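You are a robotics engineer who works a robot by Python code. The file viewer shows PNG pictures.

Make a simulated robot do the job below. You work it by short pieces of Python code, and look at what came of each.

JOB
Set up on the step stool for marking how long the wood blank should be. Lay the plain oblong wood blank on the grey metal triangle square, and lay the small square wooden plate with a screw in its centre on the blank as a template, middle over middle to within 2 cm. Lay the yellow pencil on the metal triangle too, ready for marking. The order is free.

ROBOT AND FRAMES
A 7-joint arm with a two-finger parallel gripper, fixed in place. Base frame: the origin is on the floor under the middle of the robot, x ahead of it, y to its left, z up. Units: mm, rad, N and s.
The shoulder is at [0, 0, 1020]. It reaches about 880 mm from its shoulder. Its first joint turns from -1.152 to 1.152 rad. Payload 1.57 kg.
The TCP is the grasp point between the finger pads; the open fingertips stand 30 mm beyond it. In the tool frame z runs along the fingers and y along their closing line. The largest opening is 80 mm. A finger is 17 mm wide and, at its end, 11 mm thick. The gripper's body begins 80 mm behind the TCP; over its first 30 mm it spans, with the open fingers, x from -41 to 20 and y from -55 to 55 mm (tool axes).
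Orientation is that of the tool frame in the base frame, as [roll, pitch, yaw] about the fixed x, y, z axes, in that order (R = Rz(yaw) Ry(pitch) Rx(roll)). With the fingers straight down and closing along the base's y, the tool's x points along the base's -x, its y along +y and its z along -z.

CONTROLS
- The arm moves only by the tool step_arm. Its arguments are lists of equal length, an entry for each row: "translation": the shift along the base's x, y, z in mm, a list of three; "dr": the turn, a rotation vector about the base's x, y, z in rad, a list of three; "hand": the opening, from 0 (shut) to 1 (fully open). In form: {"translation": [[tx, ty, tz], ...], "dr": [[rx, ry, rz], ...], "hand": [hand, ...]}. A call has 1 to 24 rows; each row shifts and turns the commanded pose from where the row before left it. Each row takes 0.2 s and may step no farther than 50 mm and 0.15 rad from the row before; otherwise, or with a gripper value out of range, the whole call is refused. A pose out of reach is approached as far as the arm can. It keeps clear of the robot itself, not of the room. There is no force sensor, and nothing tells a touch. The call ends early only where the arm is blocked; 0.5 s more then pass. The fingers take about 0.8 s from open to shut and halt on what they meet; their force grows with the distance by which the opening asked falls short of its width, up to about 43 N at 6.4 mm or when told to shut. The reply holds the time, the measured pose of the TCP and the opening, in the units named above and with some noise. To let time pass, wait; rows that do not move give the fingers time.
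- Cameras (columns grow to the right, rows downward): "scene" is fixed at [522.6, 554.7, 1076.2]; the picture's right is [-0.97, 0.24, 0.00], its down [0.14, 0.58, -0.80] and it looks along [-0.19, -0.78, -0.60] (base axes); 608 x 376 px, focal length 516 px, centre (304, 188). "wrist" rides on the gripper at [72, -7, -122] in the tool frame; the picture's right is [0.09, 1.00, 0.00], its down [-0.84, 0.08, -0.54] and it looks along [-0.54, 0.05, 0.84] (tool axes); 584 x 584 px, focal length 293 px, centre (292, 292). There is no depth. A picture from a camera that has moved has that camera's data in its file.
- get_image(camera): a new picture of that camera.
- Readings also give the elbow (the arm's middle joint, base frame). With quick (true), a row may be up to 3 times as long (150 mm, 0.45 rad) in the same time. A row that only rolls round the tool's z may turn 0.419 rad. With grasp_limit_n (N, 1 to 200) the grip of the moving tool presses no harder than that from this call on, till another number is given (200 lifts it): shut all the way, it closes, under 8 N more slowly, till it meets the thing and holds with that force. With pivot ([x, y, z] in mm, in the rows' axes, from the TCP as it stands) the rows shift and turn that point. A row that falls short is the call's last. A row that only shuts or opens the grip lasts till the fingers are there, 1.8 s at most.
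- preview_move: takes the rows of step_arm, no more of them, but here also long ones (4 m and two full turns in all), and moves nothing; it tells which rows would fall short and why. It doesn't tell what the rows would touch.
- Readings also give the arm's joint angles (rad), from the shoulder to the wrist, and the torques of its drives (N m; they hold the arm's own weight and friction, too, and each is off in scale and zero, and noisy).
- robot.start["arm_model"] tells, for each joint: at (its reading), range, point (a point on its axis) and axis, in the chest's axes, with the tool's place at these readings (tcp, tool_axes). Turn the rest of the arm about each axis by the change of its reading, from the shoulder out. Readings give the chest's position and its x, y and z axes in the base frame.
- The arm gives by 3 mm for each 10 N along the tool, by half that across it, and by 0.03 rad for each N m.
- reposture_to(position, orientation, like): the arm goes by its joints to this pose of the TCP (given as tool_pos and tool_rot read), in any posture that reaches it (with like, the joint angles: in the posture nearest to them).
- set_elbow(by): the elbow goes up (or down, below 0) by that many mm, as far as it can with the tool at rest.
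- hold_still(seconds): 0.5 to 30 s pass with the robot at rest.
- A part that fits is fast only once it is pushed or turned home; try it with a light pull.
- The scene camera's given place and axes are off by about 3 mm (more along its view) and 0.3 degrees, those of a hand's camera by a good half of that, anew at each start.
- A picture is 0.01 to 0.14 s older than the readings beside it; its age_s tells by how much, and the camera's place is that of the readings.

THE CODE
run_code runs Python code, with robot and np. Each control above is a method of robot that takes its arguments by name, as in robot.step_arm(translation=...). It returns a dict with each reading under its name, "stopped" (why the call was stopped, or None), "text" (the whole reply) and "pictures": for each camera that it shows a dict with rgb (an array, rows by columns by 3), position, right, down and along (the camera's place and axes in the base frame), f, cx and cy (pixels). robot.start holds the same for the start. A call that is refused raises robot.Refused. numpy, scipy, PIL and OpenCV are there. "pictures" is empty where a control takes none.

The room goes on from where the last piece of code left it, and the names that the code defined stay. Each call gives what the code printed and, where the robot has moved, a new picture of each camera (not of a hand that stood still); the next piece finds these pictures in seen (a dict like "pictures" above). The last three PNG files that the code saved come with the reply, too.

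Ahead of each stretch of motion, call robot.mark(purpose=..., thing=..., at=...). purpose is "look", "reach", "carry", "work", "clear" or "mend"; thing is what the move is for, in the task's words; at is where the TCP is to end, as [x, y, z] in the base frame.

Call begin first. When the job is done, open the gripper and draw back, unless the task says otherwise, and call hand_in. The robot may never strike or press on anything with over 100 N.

Request:
begin()

```text
The code runs in /workdir/runs/start0.
time: 0.0
tool_pos: [391.1, -233.2, 768.4]
tool_rot: [3.139, 0.001, 3.141]
width: 80.1
joint angles: [0.536, 0.658, 0.414, 1.564, 0.0, 0.508, -0.536]
joint torques: [0.52, -8.18, -4.9, -3.6, -0.04, 0.08, 0.04]
elbow: [247.2, -149.4, 1230.1]
chest position: [-0.1, -0.2, 1019.3]
chest axes: [[1.0, 0.0, 0.0], [0.0, 1.0, 0.0], [0.0, 0.0, 1.0]]
at 0 s; pictures: scene, wrist
```

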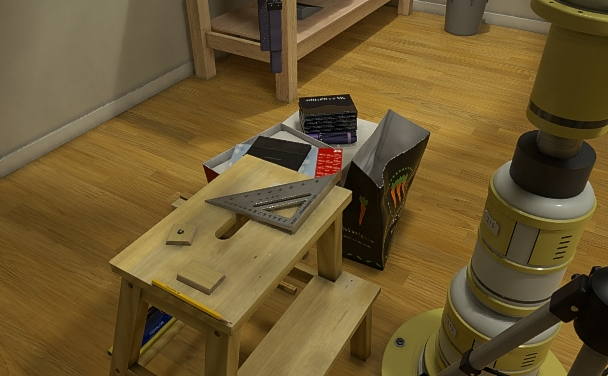

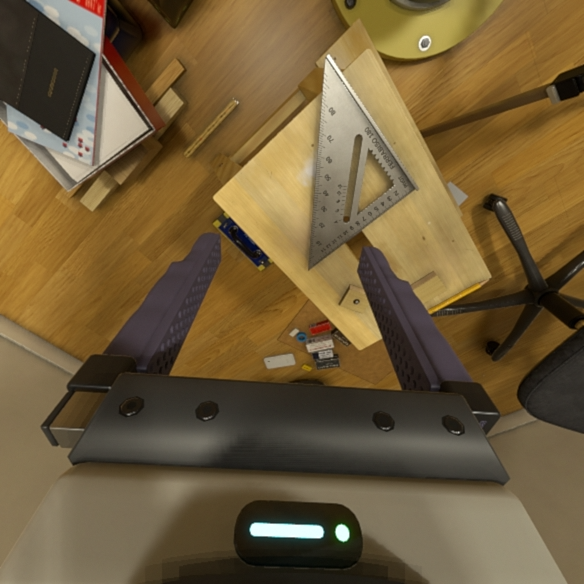

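```python
from PIL import Image
import cv2
s=robot.start
print(s.keys())
for k,v in s.items():
    if k not in('pictures','text'): print(k,v)
for c,p in s['pictures'].items():
    print(c,{k:v for k,v in p.items() if k!='rgb'})
def crop(p,box,sc,name):
    im=Image.fromarray(p['rgb']).crop(box); im=im.resize((im.width*sc,im.height*sc),Image.BICUBIC); im.save(name)
crop(s['pictures']['scene'],(90,140,390,360),4,'a.png')
crop(s['pictures']['wrist'],(200,10,510,360),3,'b.png')
```

```text
dict_keys(['stopped', 'text', 'time', 'tool_pos', 'tool_rot', 'width', 'joint angles', 'joint torques', 'elbow', 'chest position', 'chest axes', 'pictures', 'arm_model'])
stopped None
time 0.0
tool_pos [391.1, -233.2, 768.4]
tool_rot [3.139, 0.001, 3.141]
width 80.1
joint angles [0.536, 0.658, 0.414, 1.564, 0.0, 0.508, -0.536]
joint torques [0.52, -8.18, -4.9, -3.6, -0.04, 0.08, 0.04]
elbow [247.2, -149.4, 1230.1]
chest position [-0.1, -0.2, 1019.3]
chest axes [[1.0, 0.0, 0.0], [0.0, 1.0, 0.0], [0.0, 0.0, 1.0]]
arm_model {'at': [0.53529, 0.65712, 0.41347, 1.56294, -0.00017, 0.50807, -0.53529], 'range': [[-1.11701, 1.11701], [-1.46608, 2.05949], [-0.45379, 1.65806], [0.03491, 2.56563], [-2.86234, 2.86234], [-2.00713, 2.00713], [-3.00197, 3.00197]], 'point': [[0.0, 0.0, -118.0], [0.0, 0.0, 0.0], [97.1, -57.6, 146.3], [248.4, -147.3, 209.8], [308.8, -183.1, 142.5], [391.4, -232.1, -30.0], [391.4, -232.1, -96.0]], 'axis': [[0.0, 0.0, -1.0], [0.5101, 0.8601, 0.0], [0.5101, 0.8601, 0.0], [0.5101, 0.8601, 0.0], [0.4183, -0.2481, -0.8738], [0.51, 0.8602, 0.0], [-0.0001, 0.0, -1.0]], 'slides': [False, False, False, False, False, False, False], 'tcp': [391.4, -232.1, -251.0], 'tool_axes': [[-1.0, 0.0, 0.0001], [0.0, 1.0, 0.0], [-0.0001, 0.0, -1.0]]}
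scene {'position': array([ 522.6,  554.7, 1076.2]), 'right': array([-0.9719,  0.2353,  0.    ]), 'down': array([ 0.1411,  0.5826, -0.8004]), 'along': array([-0.1884, -0.778 , -0.5994]), 'f': 516.5, 'cx': 304.0, 'cy': 188.0, 'age_s': 0.069}
wrist {'position': array([ 319.3, -237.6,  891.6]), 'right': array([-9.030e-02,  9.959e-01,  1.000e-04]), 'down': array([0.8373, 0.0759, 0.5416]), 'along': array([ 0.5394,  0.0489, -0.8406]), 'f': 293.0, 'cx': 292.0, 'cy': 292.0, 'age_s': 0.089}
at 0 s; pictures: a.png, b.png
```

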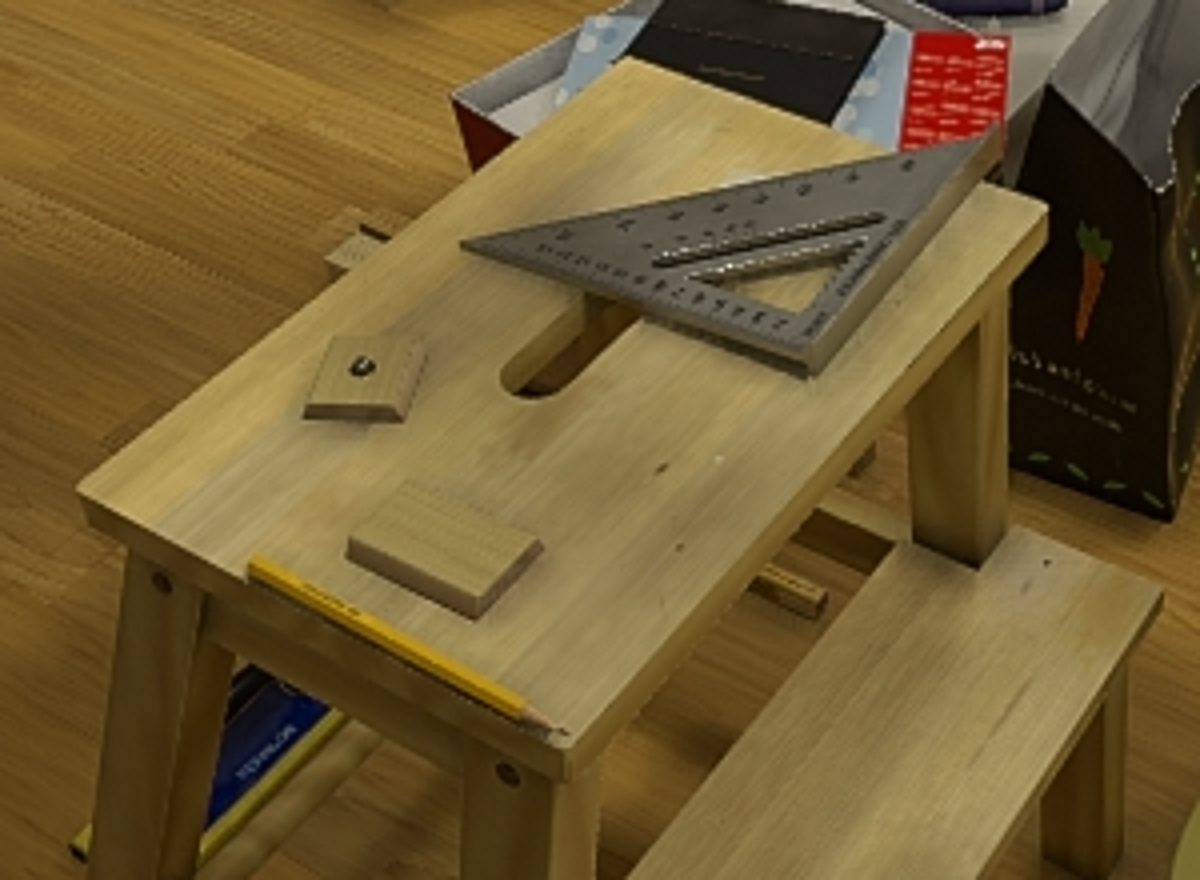

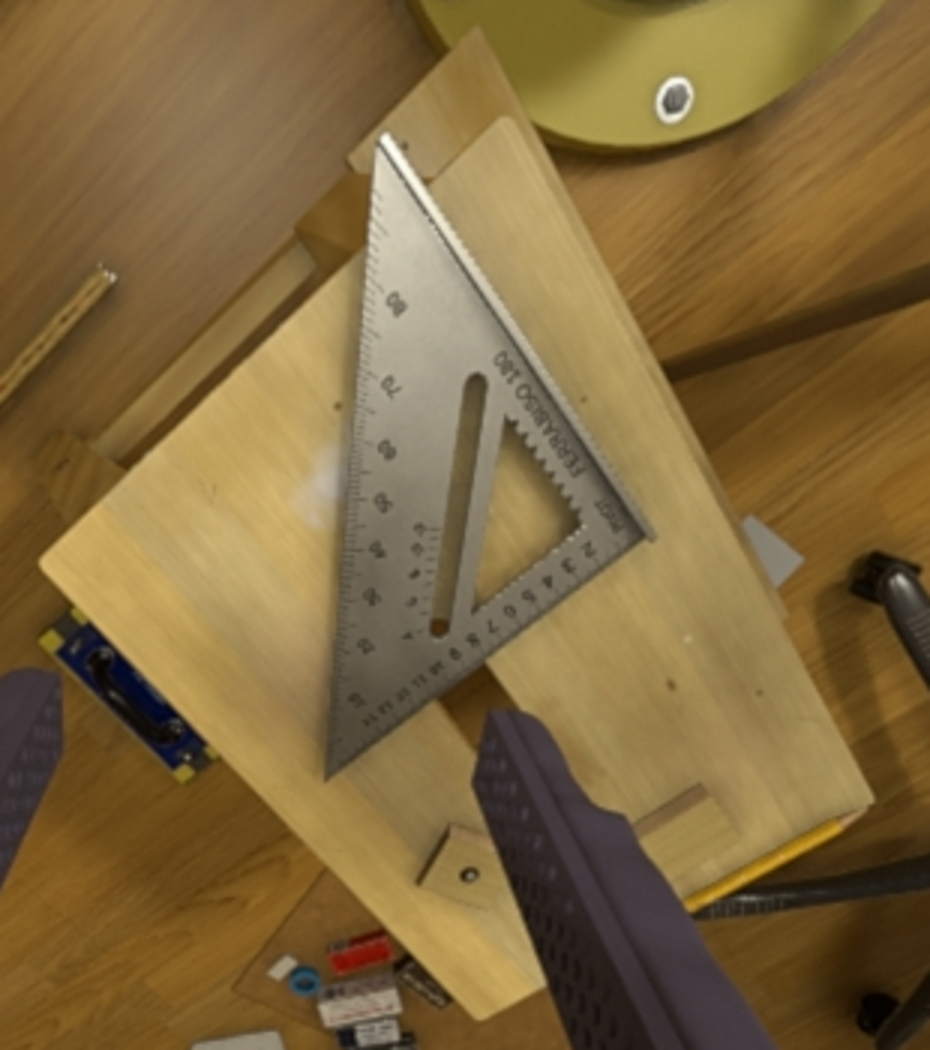

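```python
def ray(p,u,v):
    d=np.array(p['along'])+np.array(p['right'])*(u-p['cx'])/p['f']+np.array(p['down'])*(v-p['cy'])/p['f']
    return np.array(p['position'],float),d/np.linalg.norm(d)
def tri(*obs):
    A=np.zeros((3,3));b=np.zeros(3);rs=[]
    for p,u,v in obs:
        o,d=ray(p,u,v);M=np.eye(3)-np.outer(d,d);A+=M;b+=M@o;rs.append((o,M))
    x=np.linalg.solve(A,b)
    return x,[round(float(np.linalg.norm(M@(x-o))),1) for o,M in rs]
def onz(p,u,v,z):
    o,d=ray(p,u,v);return o+d*(z-o[2])/d[2]
def proj(p,X):
    d=np.array(X,float)-p['position'];z=d@p['along']
    return np.array([p['cx']+p['f']*(d@p['right'])/z,p['cy']+p['f']*(d@p['down'])/z])
np.set_printoptions(precision=1,suppress=True)
S0=s['pictures']['scene'];W0=s['pictures']['wrist']
sa=lambda u,v:(S0,90+u/4,140+v/4)
wb=lambda u,v:(W0,200+u/3,10+v/3)
for n,a,b in [('c1',(625,58),(40,563)),('c2',(1048,205),(510,118)),('c3',(570,752),(873,801)),('c4',(78,488),(478,1020)),('tip',(460,243),(326,779)),('fence near',(810,360),(655,537)),('fence far',(998,128),(385,135)),('screw',(362,366),(469,874)),('pencil tip',(568,733),(866,808)),('knot',(661,468),(671,685)),('knot2',(679,548),(759,692)),('white',(718,459),(687,638)),('blank c',(543,543),(709,795)),('slot end',(657,263),(439,634)),('slot end2',(882,215),(477,374))]:
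    print(n,*tri(sa(*a),wb(*b)))
```

```text
c1 [ 430.7 -330.3  501.7] [1.6, 1.6]
c2 [ 262.  -160.7  501.5] [3.4, 3.4]
c3 [514.1  90.5 497.2] [2.8, 2.8]
c4 [684.1 -80.5 498.5] [1.6, 1.6]
tip [ 524.8 -193.5  504.1] [1.1, 1.1]
fence near [392.9 -70.8 512.1] [2.3, 2.3]
fence far [ 272.9 -204.4  517. ] [2.8, 2.8]
screw [ 571.  -112.4  510.4] [1.1, 1.1]
pencil tip [514.9  85.2 501.6] [4.0, 4.0]
knot [461.1 -36.  499.7] [2.2, 2.2]
knot2 [461.2   7.5 498.9] [2.1, 2.1]
white [438.2 -36.  499.2] [2.2, 2.2]
blank c [512.5  -0.9 506.7] [3.6, 3.6]
slot end [ 443.3 -152.4  509.5] [2.2, 2.2]
slot end2 [ 340.3 -158.   512.6] [2.2, 2.2]
at 0 s; pictures: none, as the robot has not moved
```

```python
def ortho(p,z,x0,x1,y0,y1,sc,name=None,grid=50):
    # image right = +y, down = +x
    ys=np.arange(y0,y1,1/sc);xs=np.arange(x0,x1,1/sc)
    Y,X=np.meshgrid(ys,xs)
    d=np.stack([X,Y,np.full_like(X,z)],-1)-p['position']
    zz=d@p['along'];u=p['cx']+p['f']*(d@p['right'])/zz;v=p['cy']+p['f']*(d@p['down'])/zz
    im=cv2.remap(p['rgb'],(u-0.5).astype('f4'),(v-0.5).astype('f4'),cv2.INTER_CUBIC)
    im=np.ascontiguousarray(im)
    if grid:
        for x in range(int(np.ceil(x0/grid)*grid),int(x1),grid):
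            for y in range(int(np.ceil(y0/grid)*grid),int(y1),grid):
                cv2.drawMarker(im,(int((y-y0)*sc),int((x-x0)*sc)),(0,255,255),cv2.MARKER_CROSS,7,1)
            cv2.putText(im,str(x),(2,int((x-x0)*sc)+4),0,0.45,(0,255,255),1)
        for y in range(int(np.ceil(y0/grid)*grid),int(y1),grid):
            cv2.putText(im,str(y),(int((y-y0)*sc)-14,12),0,0.45,(0,255,255),1)
    if name: Image.fromarray(im).save(name)
    return im
ortho(S0,510,240,700,-350,120,2.2,'a.png');ortho(W0,510,240,700,-350,120,2.2,'b.png')
crop(S0,(140,210,250,330),10,'c.png')
```

```text
at 0 s; pictures: a.png, b.png, c.png
```

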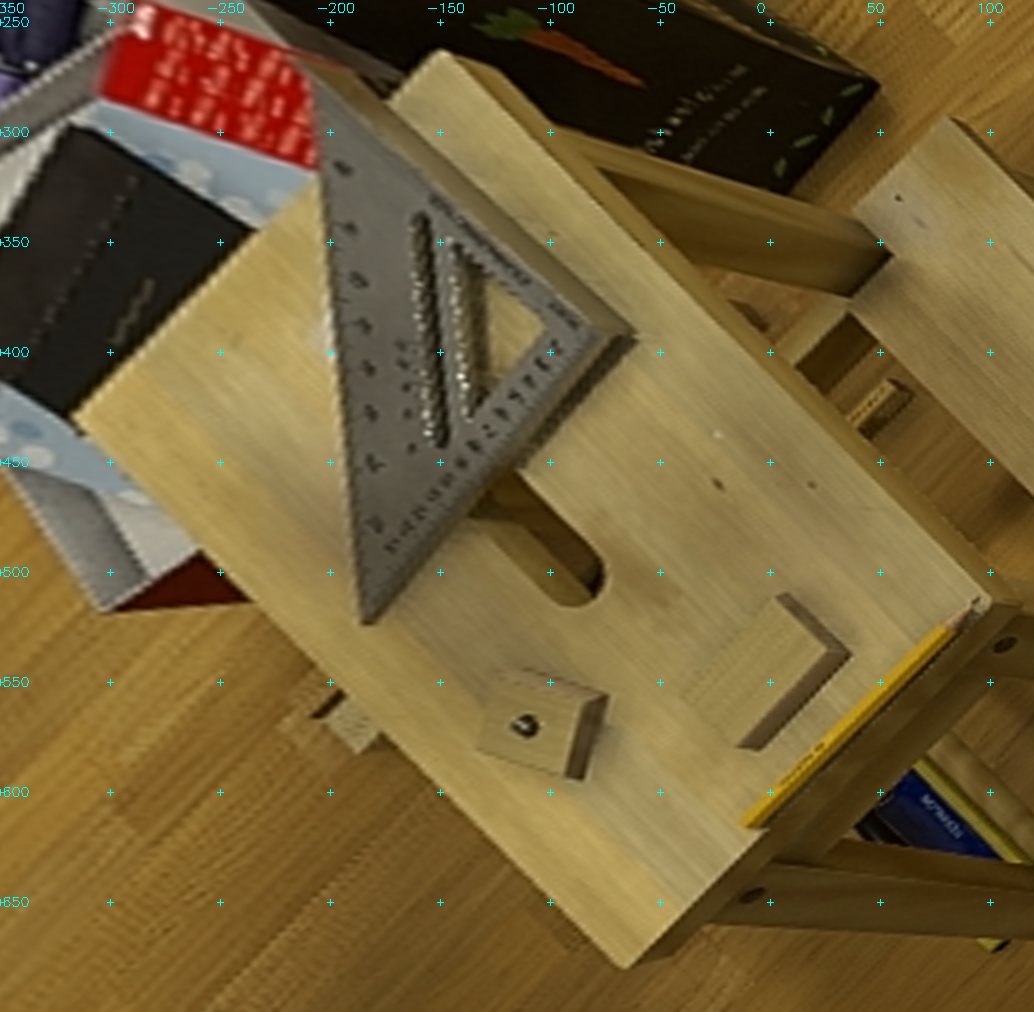

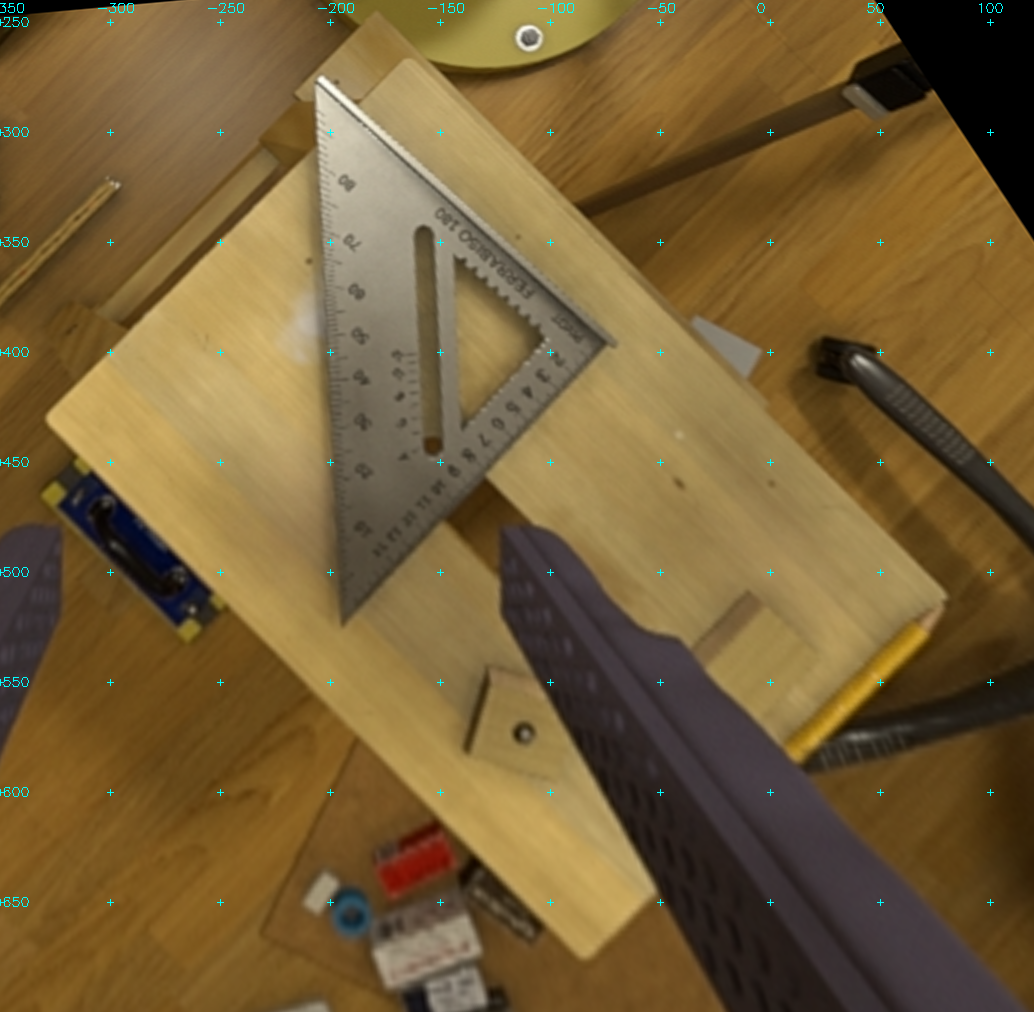

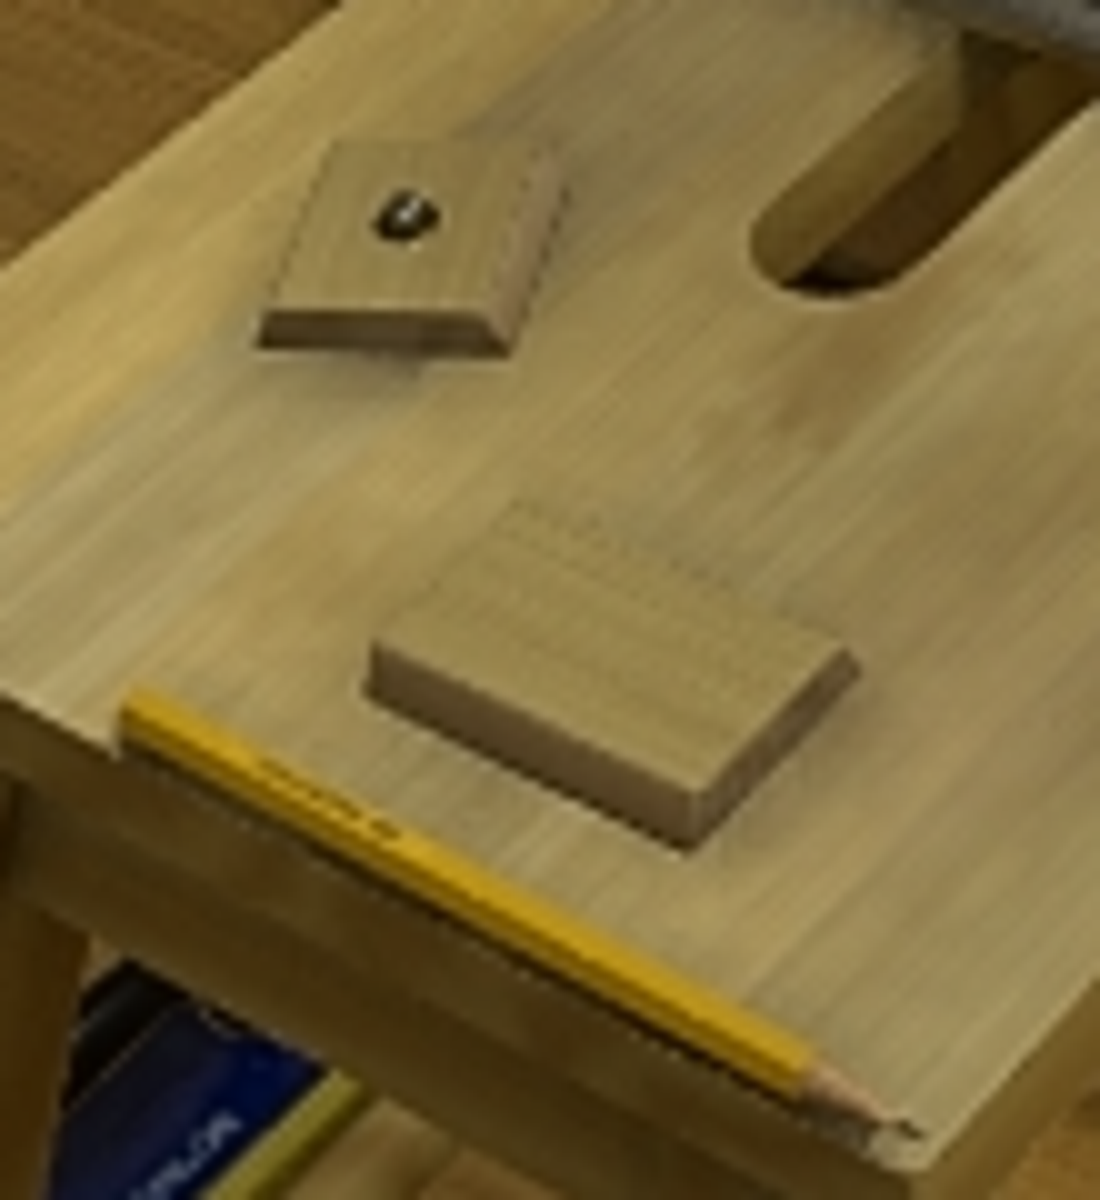

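```python
from scipy.spatial.transform import Rotation as Rot
from scipy.interpolate import CubicSpline, PchipInterpolator
sc_=lambda u,v:(S0,140+u/10,210+v/10)
print('blank top');BT=[onz(*sc_(*q),509) for q in [(375,642),(697,790),(843,642),(520,500)]];print(np.array(BT),np.mean(BT,0))
print('blank bot',np.array([onz(*sc_(*q),500) for q in [(365,692),(692,852),(863,668)]]))
print('plate top',np.array([onz(*sc_(*q),510) for q in [(275,312),(483,313),(545,148),(333,142)]]))
print('plate bot',np.array([onz(*sc_(*q),503) for q in [(255,350),(510,357),(570,185)]]))
print('pencil',np.array([onz(*sc_(*q),503.5) for q in [(128,715),(805,1070),(922,1135)]]))
def Rdown(yaw): # yaw: turn about base z from the start attitude
    return Rot.from_euler('z',yaw)*Rot.from_matrix(np.diag([-1.,1,-1]))
cmd={'p':np.array([391.3,-232.6,768.6]),'R':Rot.from_euler('xyz',s['tool_rot']),'h':1.0}
def plan(pts,R=None,h=None,v=32,rr=(0.0,0.9),hr=(0.1,0.8),n=None,w=0.11):
    P=np.array([cmd['p']]+[np.array(q,float) for q in pts])
    if len(P)>2:
        d=np.r_[0,np.cumsum(np.linalg.norm(np.diff(P,axis=0),axis=1))]
        C=PchipInterpolator(d,P)(np.linspace(0,d[-1],400))
    else: C=np.linspace(P[0],P[1],400)
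    L=np.r_[0,np.cumsum(np.linalg.norm(np.diff(C,axis=0),axis=1))]
    R=cmd['R'] if R is None else R; h=cmd['h'] if h is None else h
    rv=(R*cmd['R'].inv()).as_rotvec()
    if n is None: n=int(max(2,np.ceil(1.5*L[-1]/v),np.ceil(1.5*np.linalg.norm(rv)/w/(rr[1]-rr[0]))))
    t=np.linspace(0,1,n+1);sm=lambda x:np.clip(x,0,1)**2*(3-2*np.clip(x,0,1))
    Q=np.stack([np.interp(sm(t)*L[-1],L,C[:,i]) for i in range(3)],1) if L[-1]>1e-6 else np.repeat(P[:1],n+1,0)
    a=sm((t-rr[0])/(rr[1]-rr[0]));b=np.clip((t-hr[0])/(hr[1]-hr[0]),0,1)
    rows=dict(translation=np.diff(Q,axis=0).tolist(),dr=(np.diff(a)[:,None]*rv).tolist(),hand=(cmd['h']+(h-cmd['h'])*b[1:]).tolist())
    return rows,dict(p=P[-1].copy(),R=R,h=h),Q
def show(r):
    Rm=Rot.from_euler('xyz',r['tool_rot'])
    print('t',r['time'],'pos',r['tool_pos'],'err',np.array(r['tool_pos'])-cmd['p'],'roterr(mrad)',1000*(Rm*cmd['R'].inv()).as_rotvec(),'w',r['width'],'stopped',r['stopped'])
    print(' q',r['joint angles'],'tq',r['joint torques'])
def go(pts,lim=None,**k):
    rows,new,Q=plan(pts,**k)
    if lim: rows['grasp_limit_n']=lim
    r=robot.step_arm(**rows);cmd.update(new);show(r);return r
e=BT[1]-BT[0]+BT[2]-BT[3];print('long dir',np.degrees(np.arctan2(e[1],e[0])))
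rows,new,Q=plan([[520,-35,630],[543,-3,585]],R=Rdown(np.radians(-45)),h=0.72,v=40)
print(len(rows['hand']));print(Q)
print(robot.preview_move(**rows)['text'])
```

```text
blank top
[[579.2 -16.7 509. ]
 [535.1  24.2 509. ]
 [511.1  -0.2 509. ]
 [556.1 -41.9 509. ]] [545.4  -8.6 509. ]
blank bot [[582.1 -15.7 500. ]
 [537.1  27.6 500. ]
 [508.6  -2.9 500. ]]
plate top [[ 591.5  -93.2  510. ]
 [ 559.   -85.   510. ]
 [ 546.5 -123.6  510. ]
 [ 580.8 -133.5  510. ]]
plate bot [[ 595.8  -92.7  503. ]
 [ 555.9  -81.4  503. ]
 [ 543.4 -121.4  503. ]]
pencil [[616.2 -15.8 503.5]
 [525.4  74.3 503.5]
 [511.1  89.2 503.5]]
long dir 137.2087929392769
13
[[ 391.3 -232.6  768.6]
 [ 394.1 -228.   767. ]
 [ 402.  -215.3  762.1]
 [ 413.9 -196.2  753.7]
 [ 428.8 -172.6  741.6]
 [ 445.6 -146.4  725.8]
 [ 463.3 -119.1  706.7]
 [ 481.   -92.3  685.1]
 [ 497.8  -67.3  662.5]
 [ 513.1  -44.9  640.3]
 [ 526.   -26.4  619.9]
 [ 535.2  -13.7  601.8]
 [ 540.9   -5.8  589.5]
 [ 543.    -3.   585. ]]
every row is in reach
at 0 s; pictures: scene, wrist
```

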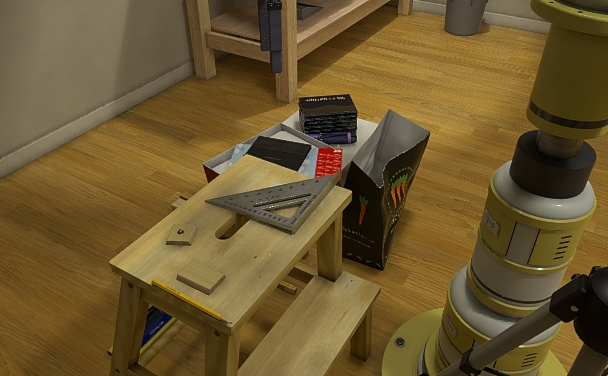

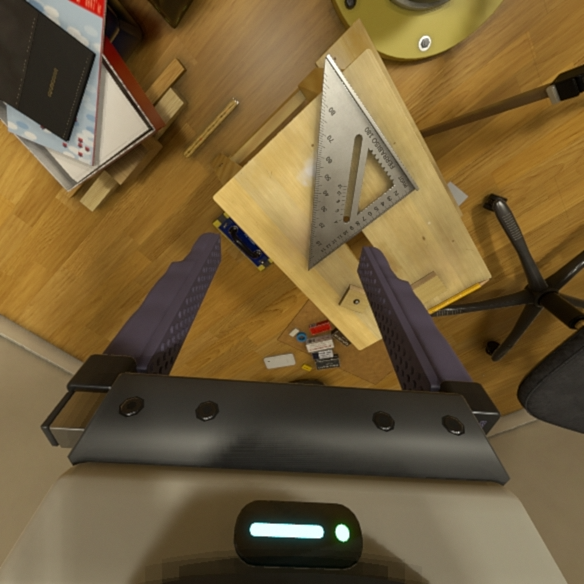

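```python
robot.mark(purpose="reach",thing="plain oblong wood blank",at=[545,-9,532])
r=go([[524,-40,632],[545,-9,580]],R=Rdown(np.radians(-42.8)),h=0.70,v=40)
```

```text
t 3.1 pos [544.2, -7.2, 579.0] err [-0.8  1.8 -1. ] roterr(mrad) [-1.9  1.8 -1.6] w 55.9 stopped None
 q [0.014, 1.323, 0.297, 0.946, 0.0, 0.578, 0.735] tq [0.73, -10.62, -5.01, -3.57, 0.06, -0.07, -0.01]
at 3 s; pictures: scene, wrist
```

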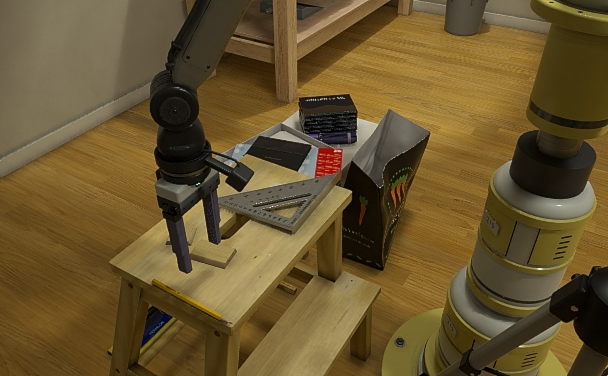

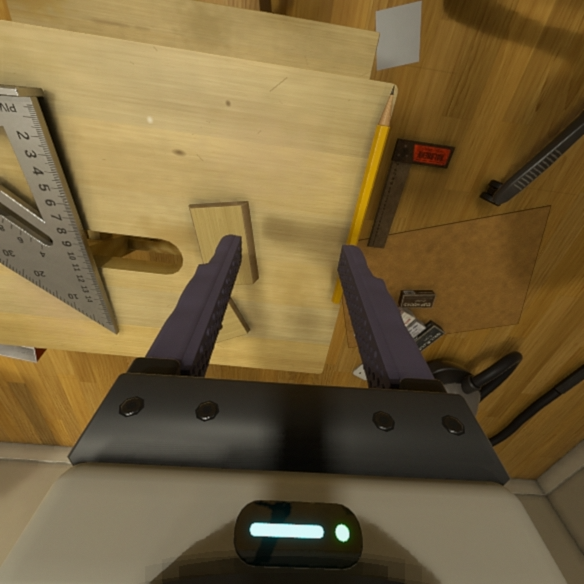

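```python
S1=seen['scene'];W1=seen['wrist']
S1b=robot.get_image(camera='scene');print(S1b.keys())
S1b=S1b['pictures']['scene'];W1b=robot.get_image(camera='wrist')['pictures']['wrist']
crop(S1b,(140,200,260,330),9,'a.png')
crop(W1b,(150,170,410,370),5,'b.png')
ortho(W1b,509,380,700,-220,120,3,'c.png')
print({k:v for k,v in W1b.items() if k!='rgb'})
```

```text
dict_keys(['stopped', 'text', 'taken', 'pictures'])
{'position': array([488. ,  37.5, 701.3]), 'right': array([0.6, 0.8, 0. ]), 'down': array([ 0.7, -0.5,  0.5]), 'along': array([ 0.4, -0.3, -0.8]), 'f': 293.0, 'cx': 292.0, 'cy': 292.0, 'age_s': 0.083}
at 3 s; pictures: a.png, b.png, c.png
```

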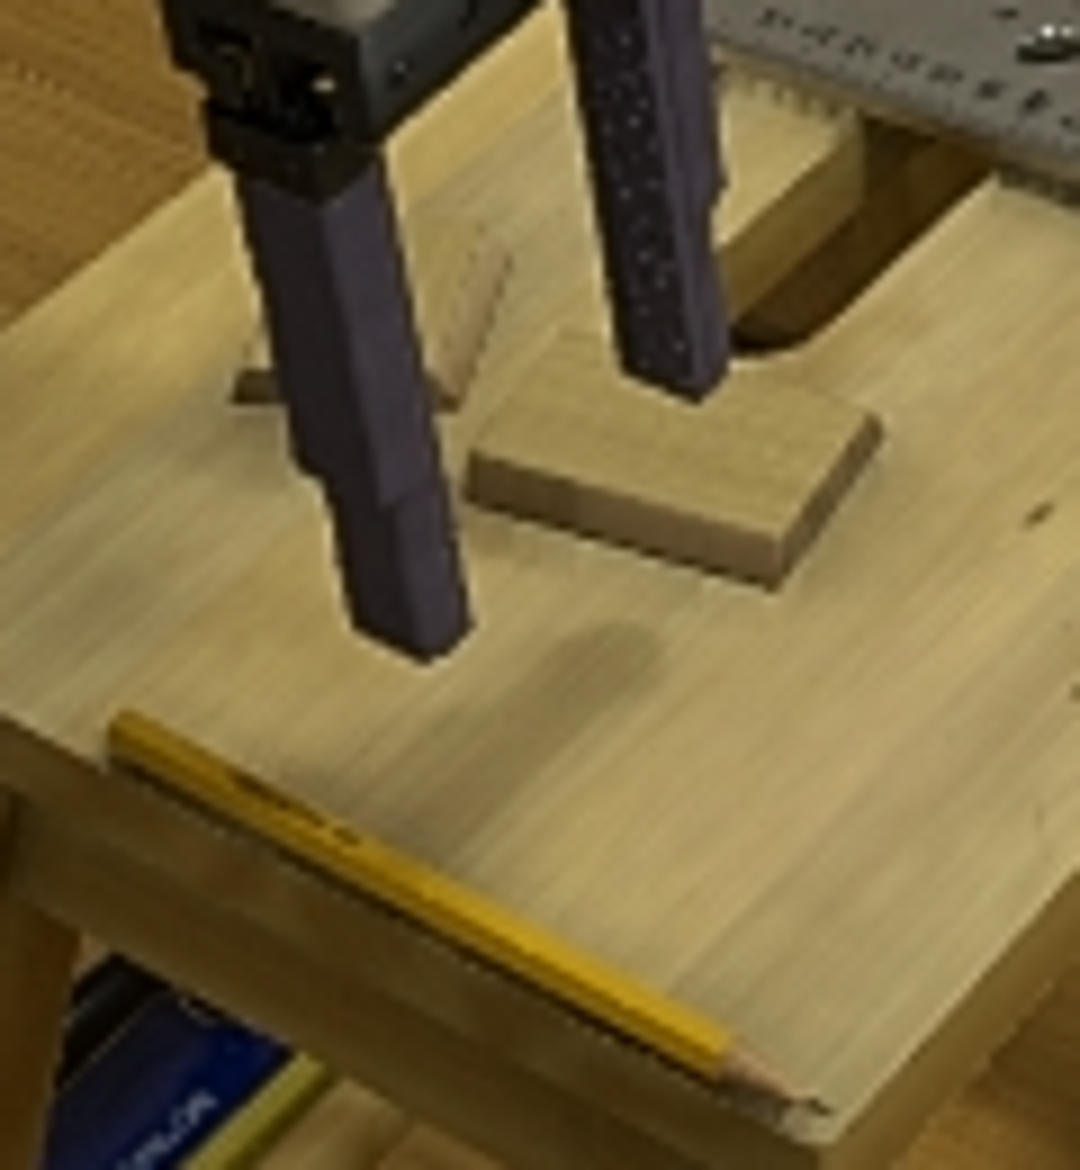

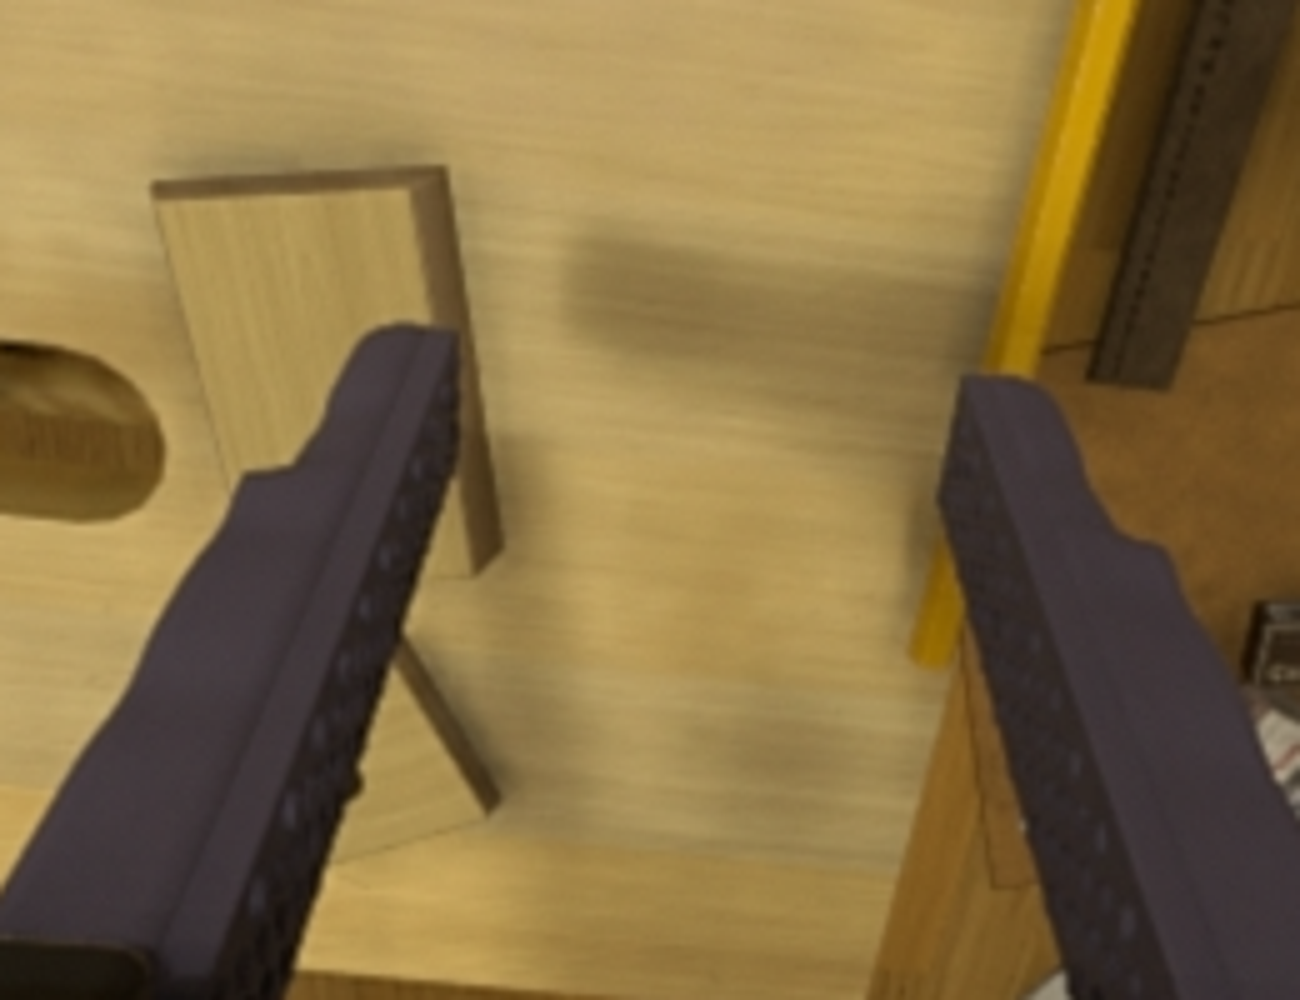

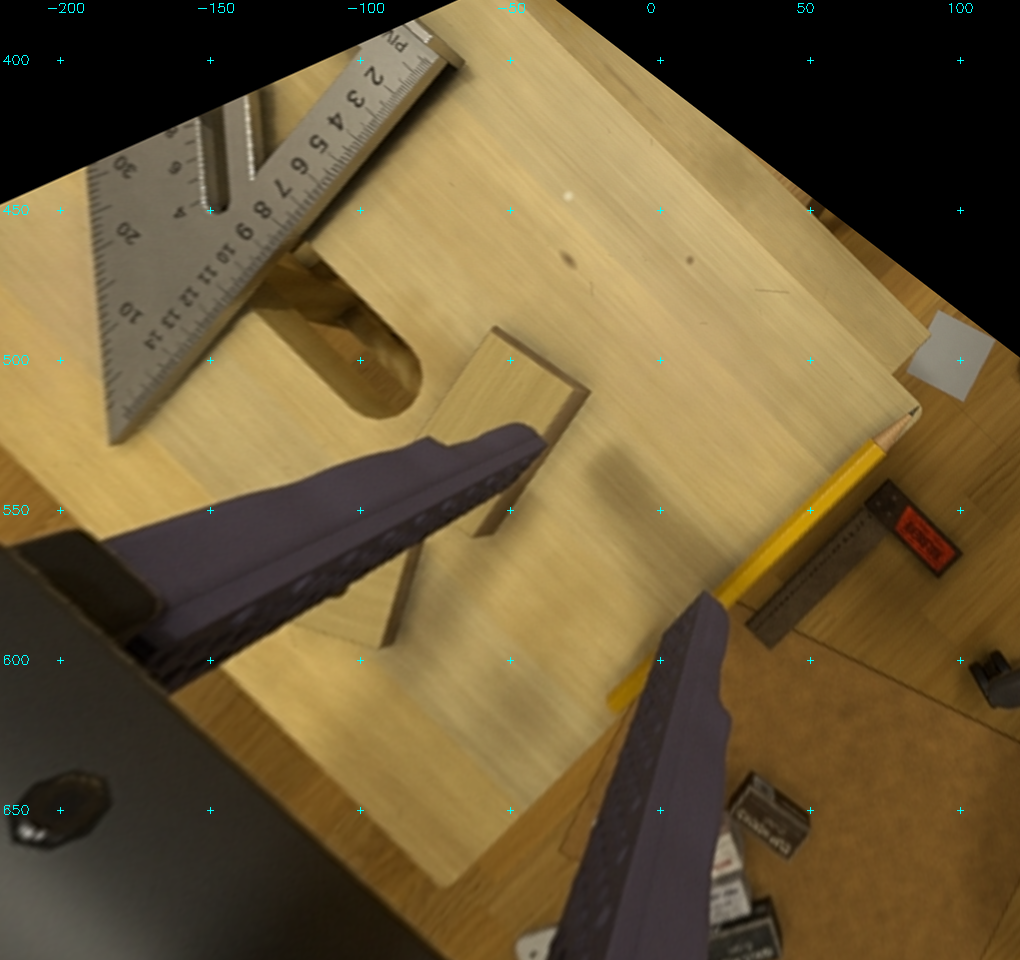

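```python
s1=lambda u,v:(S1b,140+u/9,200+v/9)
w1=lambda u,v:(W1b,150+u/5,170+v/5)
for n,a,b in [('t1',(470,452),(473,576)),('t2',(778,537),(410,189)),('t3',(868,412),(157,200)),('b1',(465,497),(503,548)),('b2',(777,589),(445,166)),('b3',(886,432),(152,182)),('plate b',(232,403),(500,800))]:
    print(n,*tri(s1(*a),w1(*b)))
def blob(p,u,v,rad=4,sign=-1):
    g=p['rgb'].astype(float).mean(2);u0,v0=int(u),int(v)
    w=g[v0-rad:v0+rad+1,u0-rad:u0+rad+1];w=sign*(w-np.median(w));w=np.clip(w-0.4*w.max(),0,None)
    yy,xx=np.mgrid[-rad:rad+1,-rad:rad+1]
    return (p,u0+0.5+(w*xx).sum()/w.sum(),v0+0.5+(w*yy).sum()/w.sum())
for X,sg in [((461,-36,500),-1),((461.2,7.5,499),-1),((438.2,-36,499.2),1)]:
    o=[blob(p,*proj(p,X),sign=sg) for p in (S0,W0,W1b)]
    print([np.array(q[1:]) for q in o]);print(' all',*tri(*o),' ww',*tri(*o[1:]),' sw',*tri(o[0],o[2]))
# finger tips in the wrist picture
Rm=Rot.from_euler('xyz',r['tool_rot']).as_matrix();P=np.array(r['tool_pos'])
for t in [(8.5,-28,30),(8.5,28,30),(-8.5,28,30),(-8.5,-28,30)]:
    X=P+Rm@np.array(t);print(t,(proj(W1b,X)-[150,170])*5,(proj(S1b,X)-[140,200])*9)
print('tip',*tri(s1(697,403),w1(458,331)),*tri(s1(385,607+0),w1(963,376)))
print('old/new picture diff',np.abs(S1b['rgb'].astype(int)-S1['rgb'])[235:275,185:240].mean())
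```

```text
t1 [555.2 -58.6 515. ] [1.5, 1.5]
t2 [506.8 -26.7 513.2] [2.4, 2.4]
t3 [487.8 -54.1 512.6] [2.5, 2.5]
b1 [557.2 -55.7 507.3] [1.4, 1.4]
b2 [508.3 -24.1 503.6] [2.6, 2.6]
b3 [485.4 -56.5 505. ] [3.0, 3.0]
plate b [595.5 -90.6 506.1] [0.8, 0.8]
[array([255.5, 257.1]), array([423.8, 238.5]), array([174.9, 151.7])]
 all [461.9 -35.7 499.4] [3.2, 1.8, 1.5]  ww [463.5 -35.9 499.4] [0.1, 0.1]  sw [460.8 -36.8 497.2] [2.3, 2.3]
[array([259.9, 276.9]), array([453.1, 241. ]), array([224.6, 100.5])]
 all [461.9   7.7 499. ] [2.9, 1.8, 1.2]  ww [463.4   7.5 499. ] [0.4, 0.4]  sw [461.    7.5 498. ] [2.0, 2.0]
[array([269.8, 254.6]), array([429.2, 223. ]), array([141.1, 116.1])]
 all [438.3 -36.1 499.8] [2.8, 2.3, 0.6]  ww [439.7 -36.5 501. ] [0.8, 0.8]  sw [436.4 -38.4 495.6] [1.3, 1.3]
(8.5, -28, 30) [450.9 326.1] [673.9 410.8]
(8.5, 28, 30) [954.2 368.9] [455.5 626.8]
(-8.5, 28, 30) [928.1 502.3] [370.7 588.5]
(-8.5, -28, 30) [451.4 464.1] [591.5 376.3]
tip [516.8 -19.1 553.8] [2.0, 2.0] [562.9  17.5 550.4] [5.1, 5.1]
old/new picture diff 11.959545454545454
at 3 s; pictures: none, as the robot has not moved
```

```python
Ss=[robot.get_image(camera='scene')['pictures']['scene'] for i in range(6)]
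Ws=[robot.get_image(camera='wrist')['pictures']['wrist'] for i in range(6)]
def avg(L):
    p=dict(L[0]);p['rgb']=np.mean([q['rgb'] for q in L],0).round().astype('u1');p['position']=np.mean([q['position'] for q in L],0)
    for k in('right','down','along'):p[k]=np.mean([q[k] for q in L],0)
    return p
def cr(p,box,sc): 
    im=Image.fromarray(p['rgb']).crop(box);return np.array(im.resize((im.width*sc,im.height*sc),Image.LANCZOS))
box=(160,215,245,300)
S1a=avg(Ss);W1a=avg(Ws)
Image.fromarray(np.vstack([np.hstack([cr(S0,box,7),cr(S1,box,7)]),np.hstack([cr(S1b,box,7),cr(S1a,box,7)])])).save('a.png')
box=(175,190,275,345)
Image.fromarray(np.hstack([cr(W1,box,6),cr(W1a,box,6)])).save('b.png')
print([q['position'] for q in [W1,W1b]+Ws])
```

```text
[array([488. ,  37.6, 701.3]), array([488. ,  37.5, 701.3]), array([488. ,  37.5, 701.3]), array([488. ,  37.5, 701.3]), array([488. ,  37.5, 701.3]), array([488. ,  37.5, 701.3]), array([488. ,  37.5, 701.3]), array([488. ,  37.5, 701.3])]
at 3 s; pictures: a.png, b.png
```

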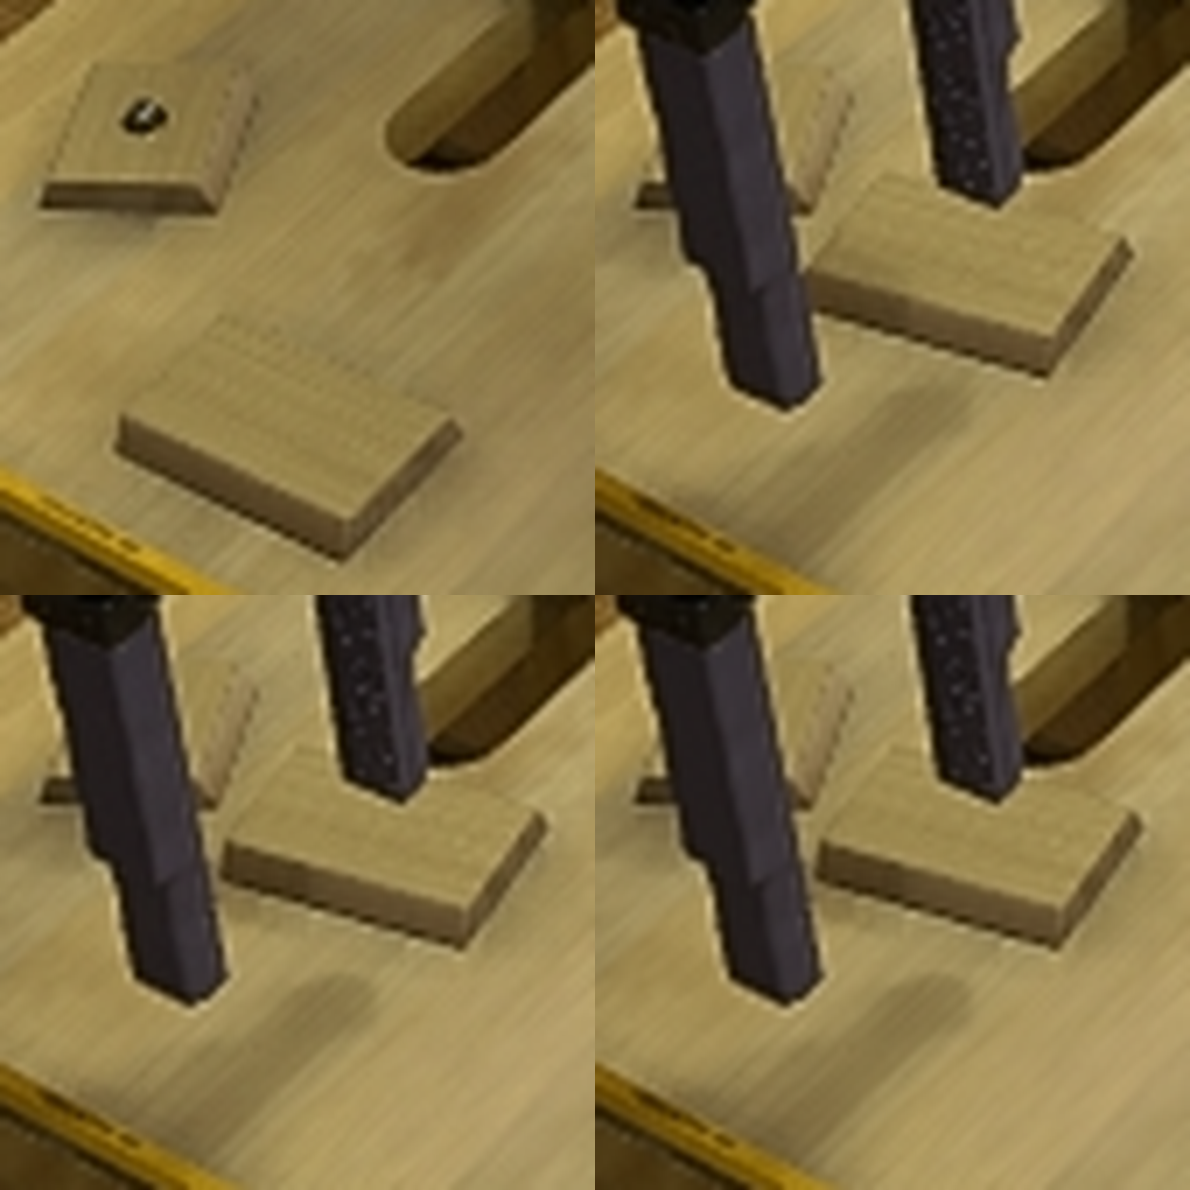

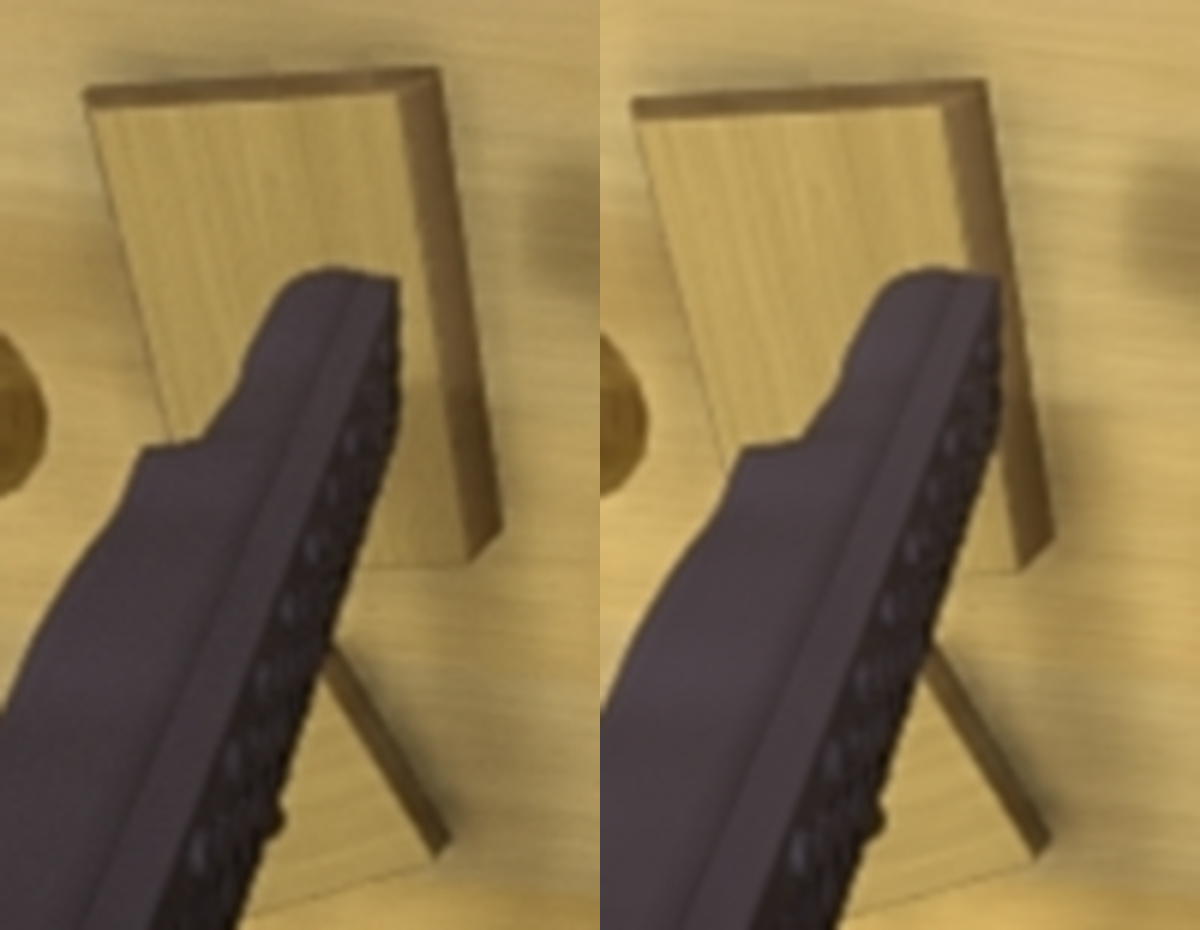

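```python
for z in (500,505):
    B=np.array([onz(*w1(*q),z) for q in [(503,548),(445,166),(152,182)]]);print(z,B,(B[0]+B[2])/2,np.linalg.norm(B[1]-B[0]),np.linalg.norm(B[2]-B[1]),np.degrees(np.arctan2(*(B[1]-B[0])[1::-1])))
robot.mark(purpose="reach",thing="plain oblong wood blank",at=[522,-56,532])
r=go([[527,-46,570],[522,-56,556]],R=Rdown(np.radians(-33)),v=20)
W2=r['pictures']['wrist'];S2=r['pictures']['scene']
crop(W2,(190,150,400,360),5,'a.png');crop(S2,(150,200,270,300),9,'b.png')
```

```text
500 [[561.2 -60.2 500. ]
 [511.3 -25.9 500. ]
 [488.3 -59.3 500. ]] [524.8 -59.8 500. ] 60.51261460861446 40.54075109292563 145.51680554484406
505 [[559.4 -57.8 505. ]
 [510.8 -24.4 505. ]
 [488.3 -56.9 505. ]] [523.9 -57.3 505. ] 59.00956903959778 39.53377764302682 145.5168055448441
t 4.7 pos [521.8, -57.1, 554.3] err [-0.2 -1.1 -1.7] roterr(mrad) [ 1.9 -0.   1.4] w 55.9 stopped None
 q [0.11, 1.335, 0.337, 0.967, 0.005, 0.503, 0.461] tq [0.72, -10.07, -5.08, -3.84, -0.14, -0.04, 0.13]
Traceback (most recent call last):
  File "code9", line 6, in <module>
    W2=r['pictures']['wrist'];S2=r['pictures']['scene']
       ~~~~~~~~~~~~~^^^^^^^^^
KeyError: 'wrist'
at 5 s; pictures: scene, wrist
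```

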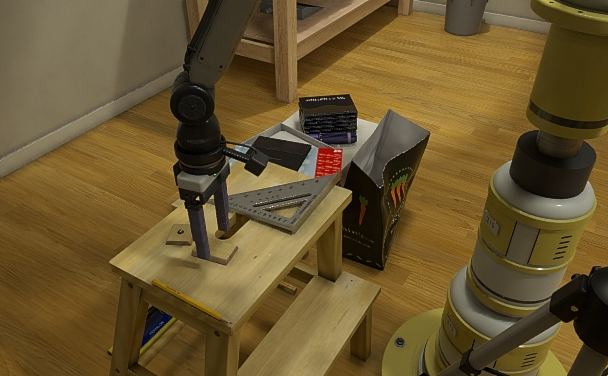

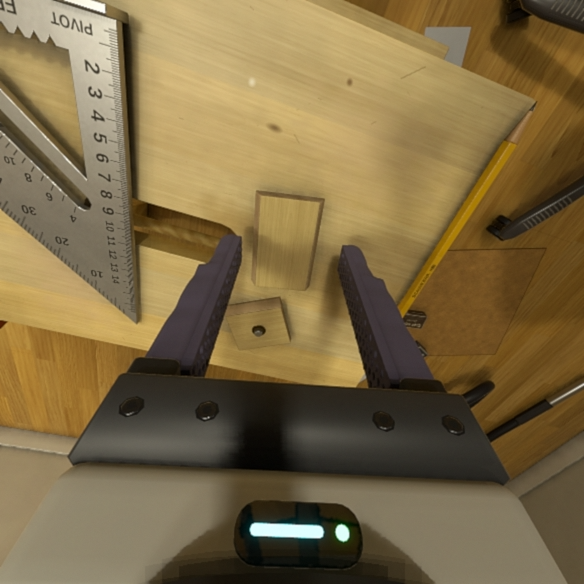

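```python
def pic(c,n=4): return avg([robot.get_image(camera=c)['pictures'][c] for i in range(n)])
W2=pic('wrist');S2=pic('scene')
crop(W2,(205,175,345,365),6,'a.png');crop(S2,(150,200,270,300),9,'b.png')
for X,sg in [((462,-36,500),-1),((462.5,7.5,499),-1),((439,-36,499.2),1)]:
    o=[blob(p,*proj(p,X),sign=sg,rad=rd) for p,rd in ((S0,4),(W0,4),(W1a,7),(W2,7))]
    print(' all',*tri(*o),' www',*tri(*o[1:]),' w12',*tri(*o[2:]))
```

```text
all [462.6 -35.4 499. ] [4.0, 1.2, 2.1, 0.8]  www [464.1 -35.4 497.9] [0.2, 0.6, 0.7]  w12 [463.9 -36.2 494.6] [0.4, 0.4]
 all [463.    7.7 498.5] [4.0, 1.0, 2.5, 0.9]  www [464.4   7.9 497.1] [0.5, 0.9, 1.0]  w12 [464.3   7.8 492.9] [0.6, 0.6]
 all [440.  -35.5 498.5] [4.3, 1.1, 2.4, 1.0]  www [441.4 -35.4 497.4] [0.3, 0.7, 0.8]  w12 [440.9 -36.3 493.6] [0.5, 0.5]
at 5 s; pictures: a.png, b.png
```

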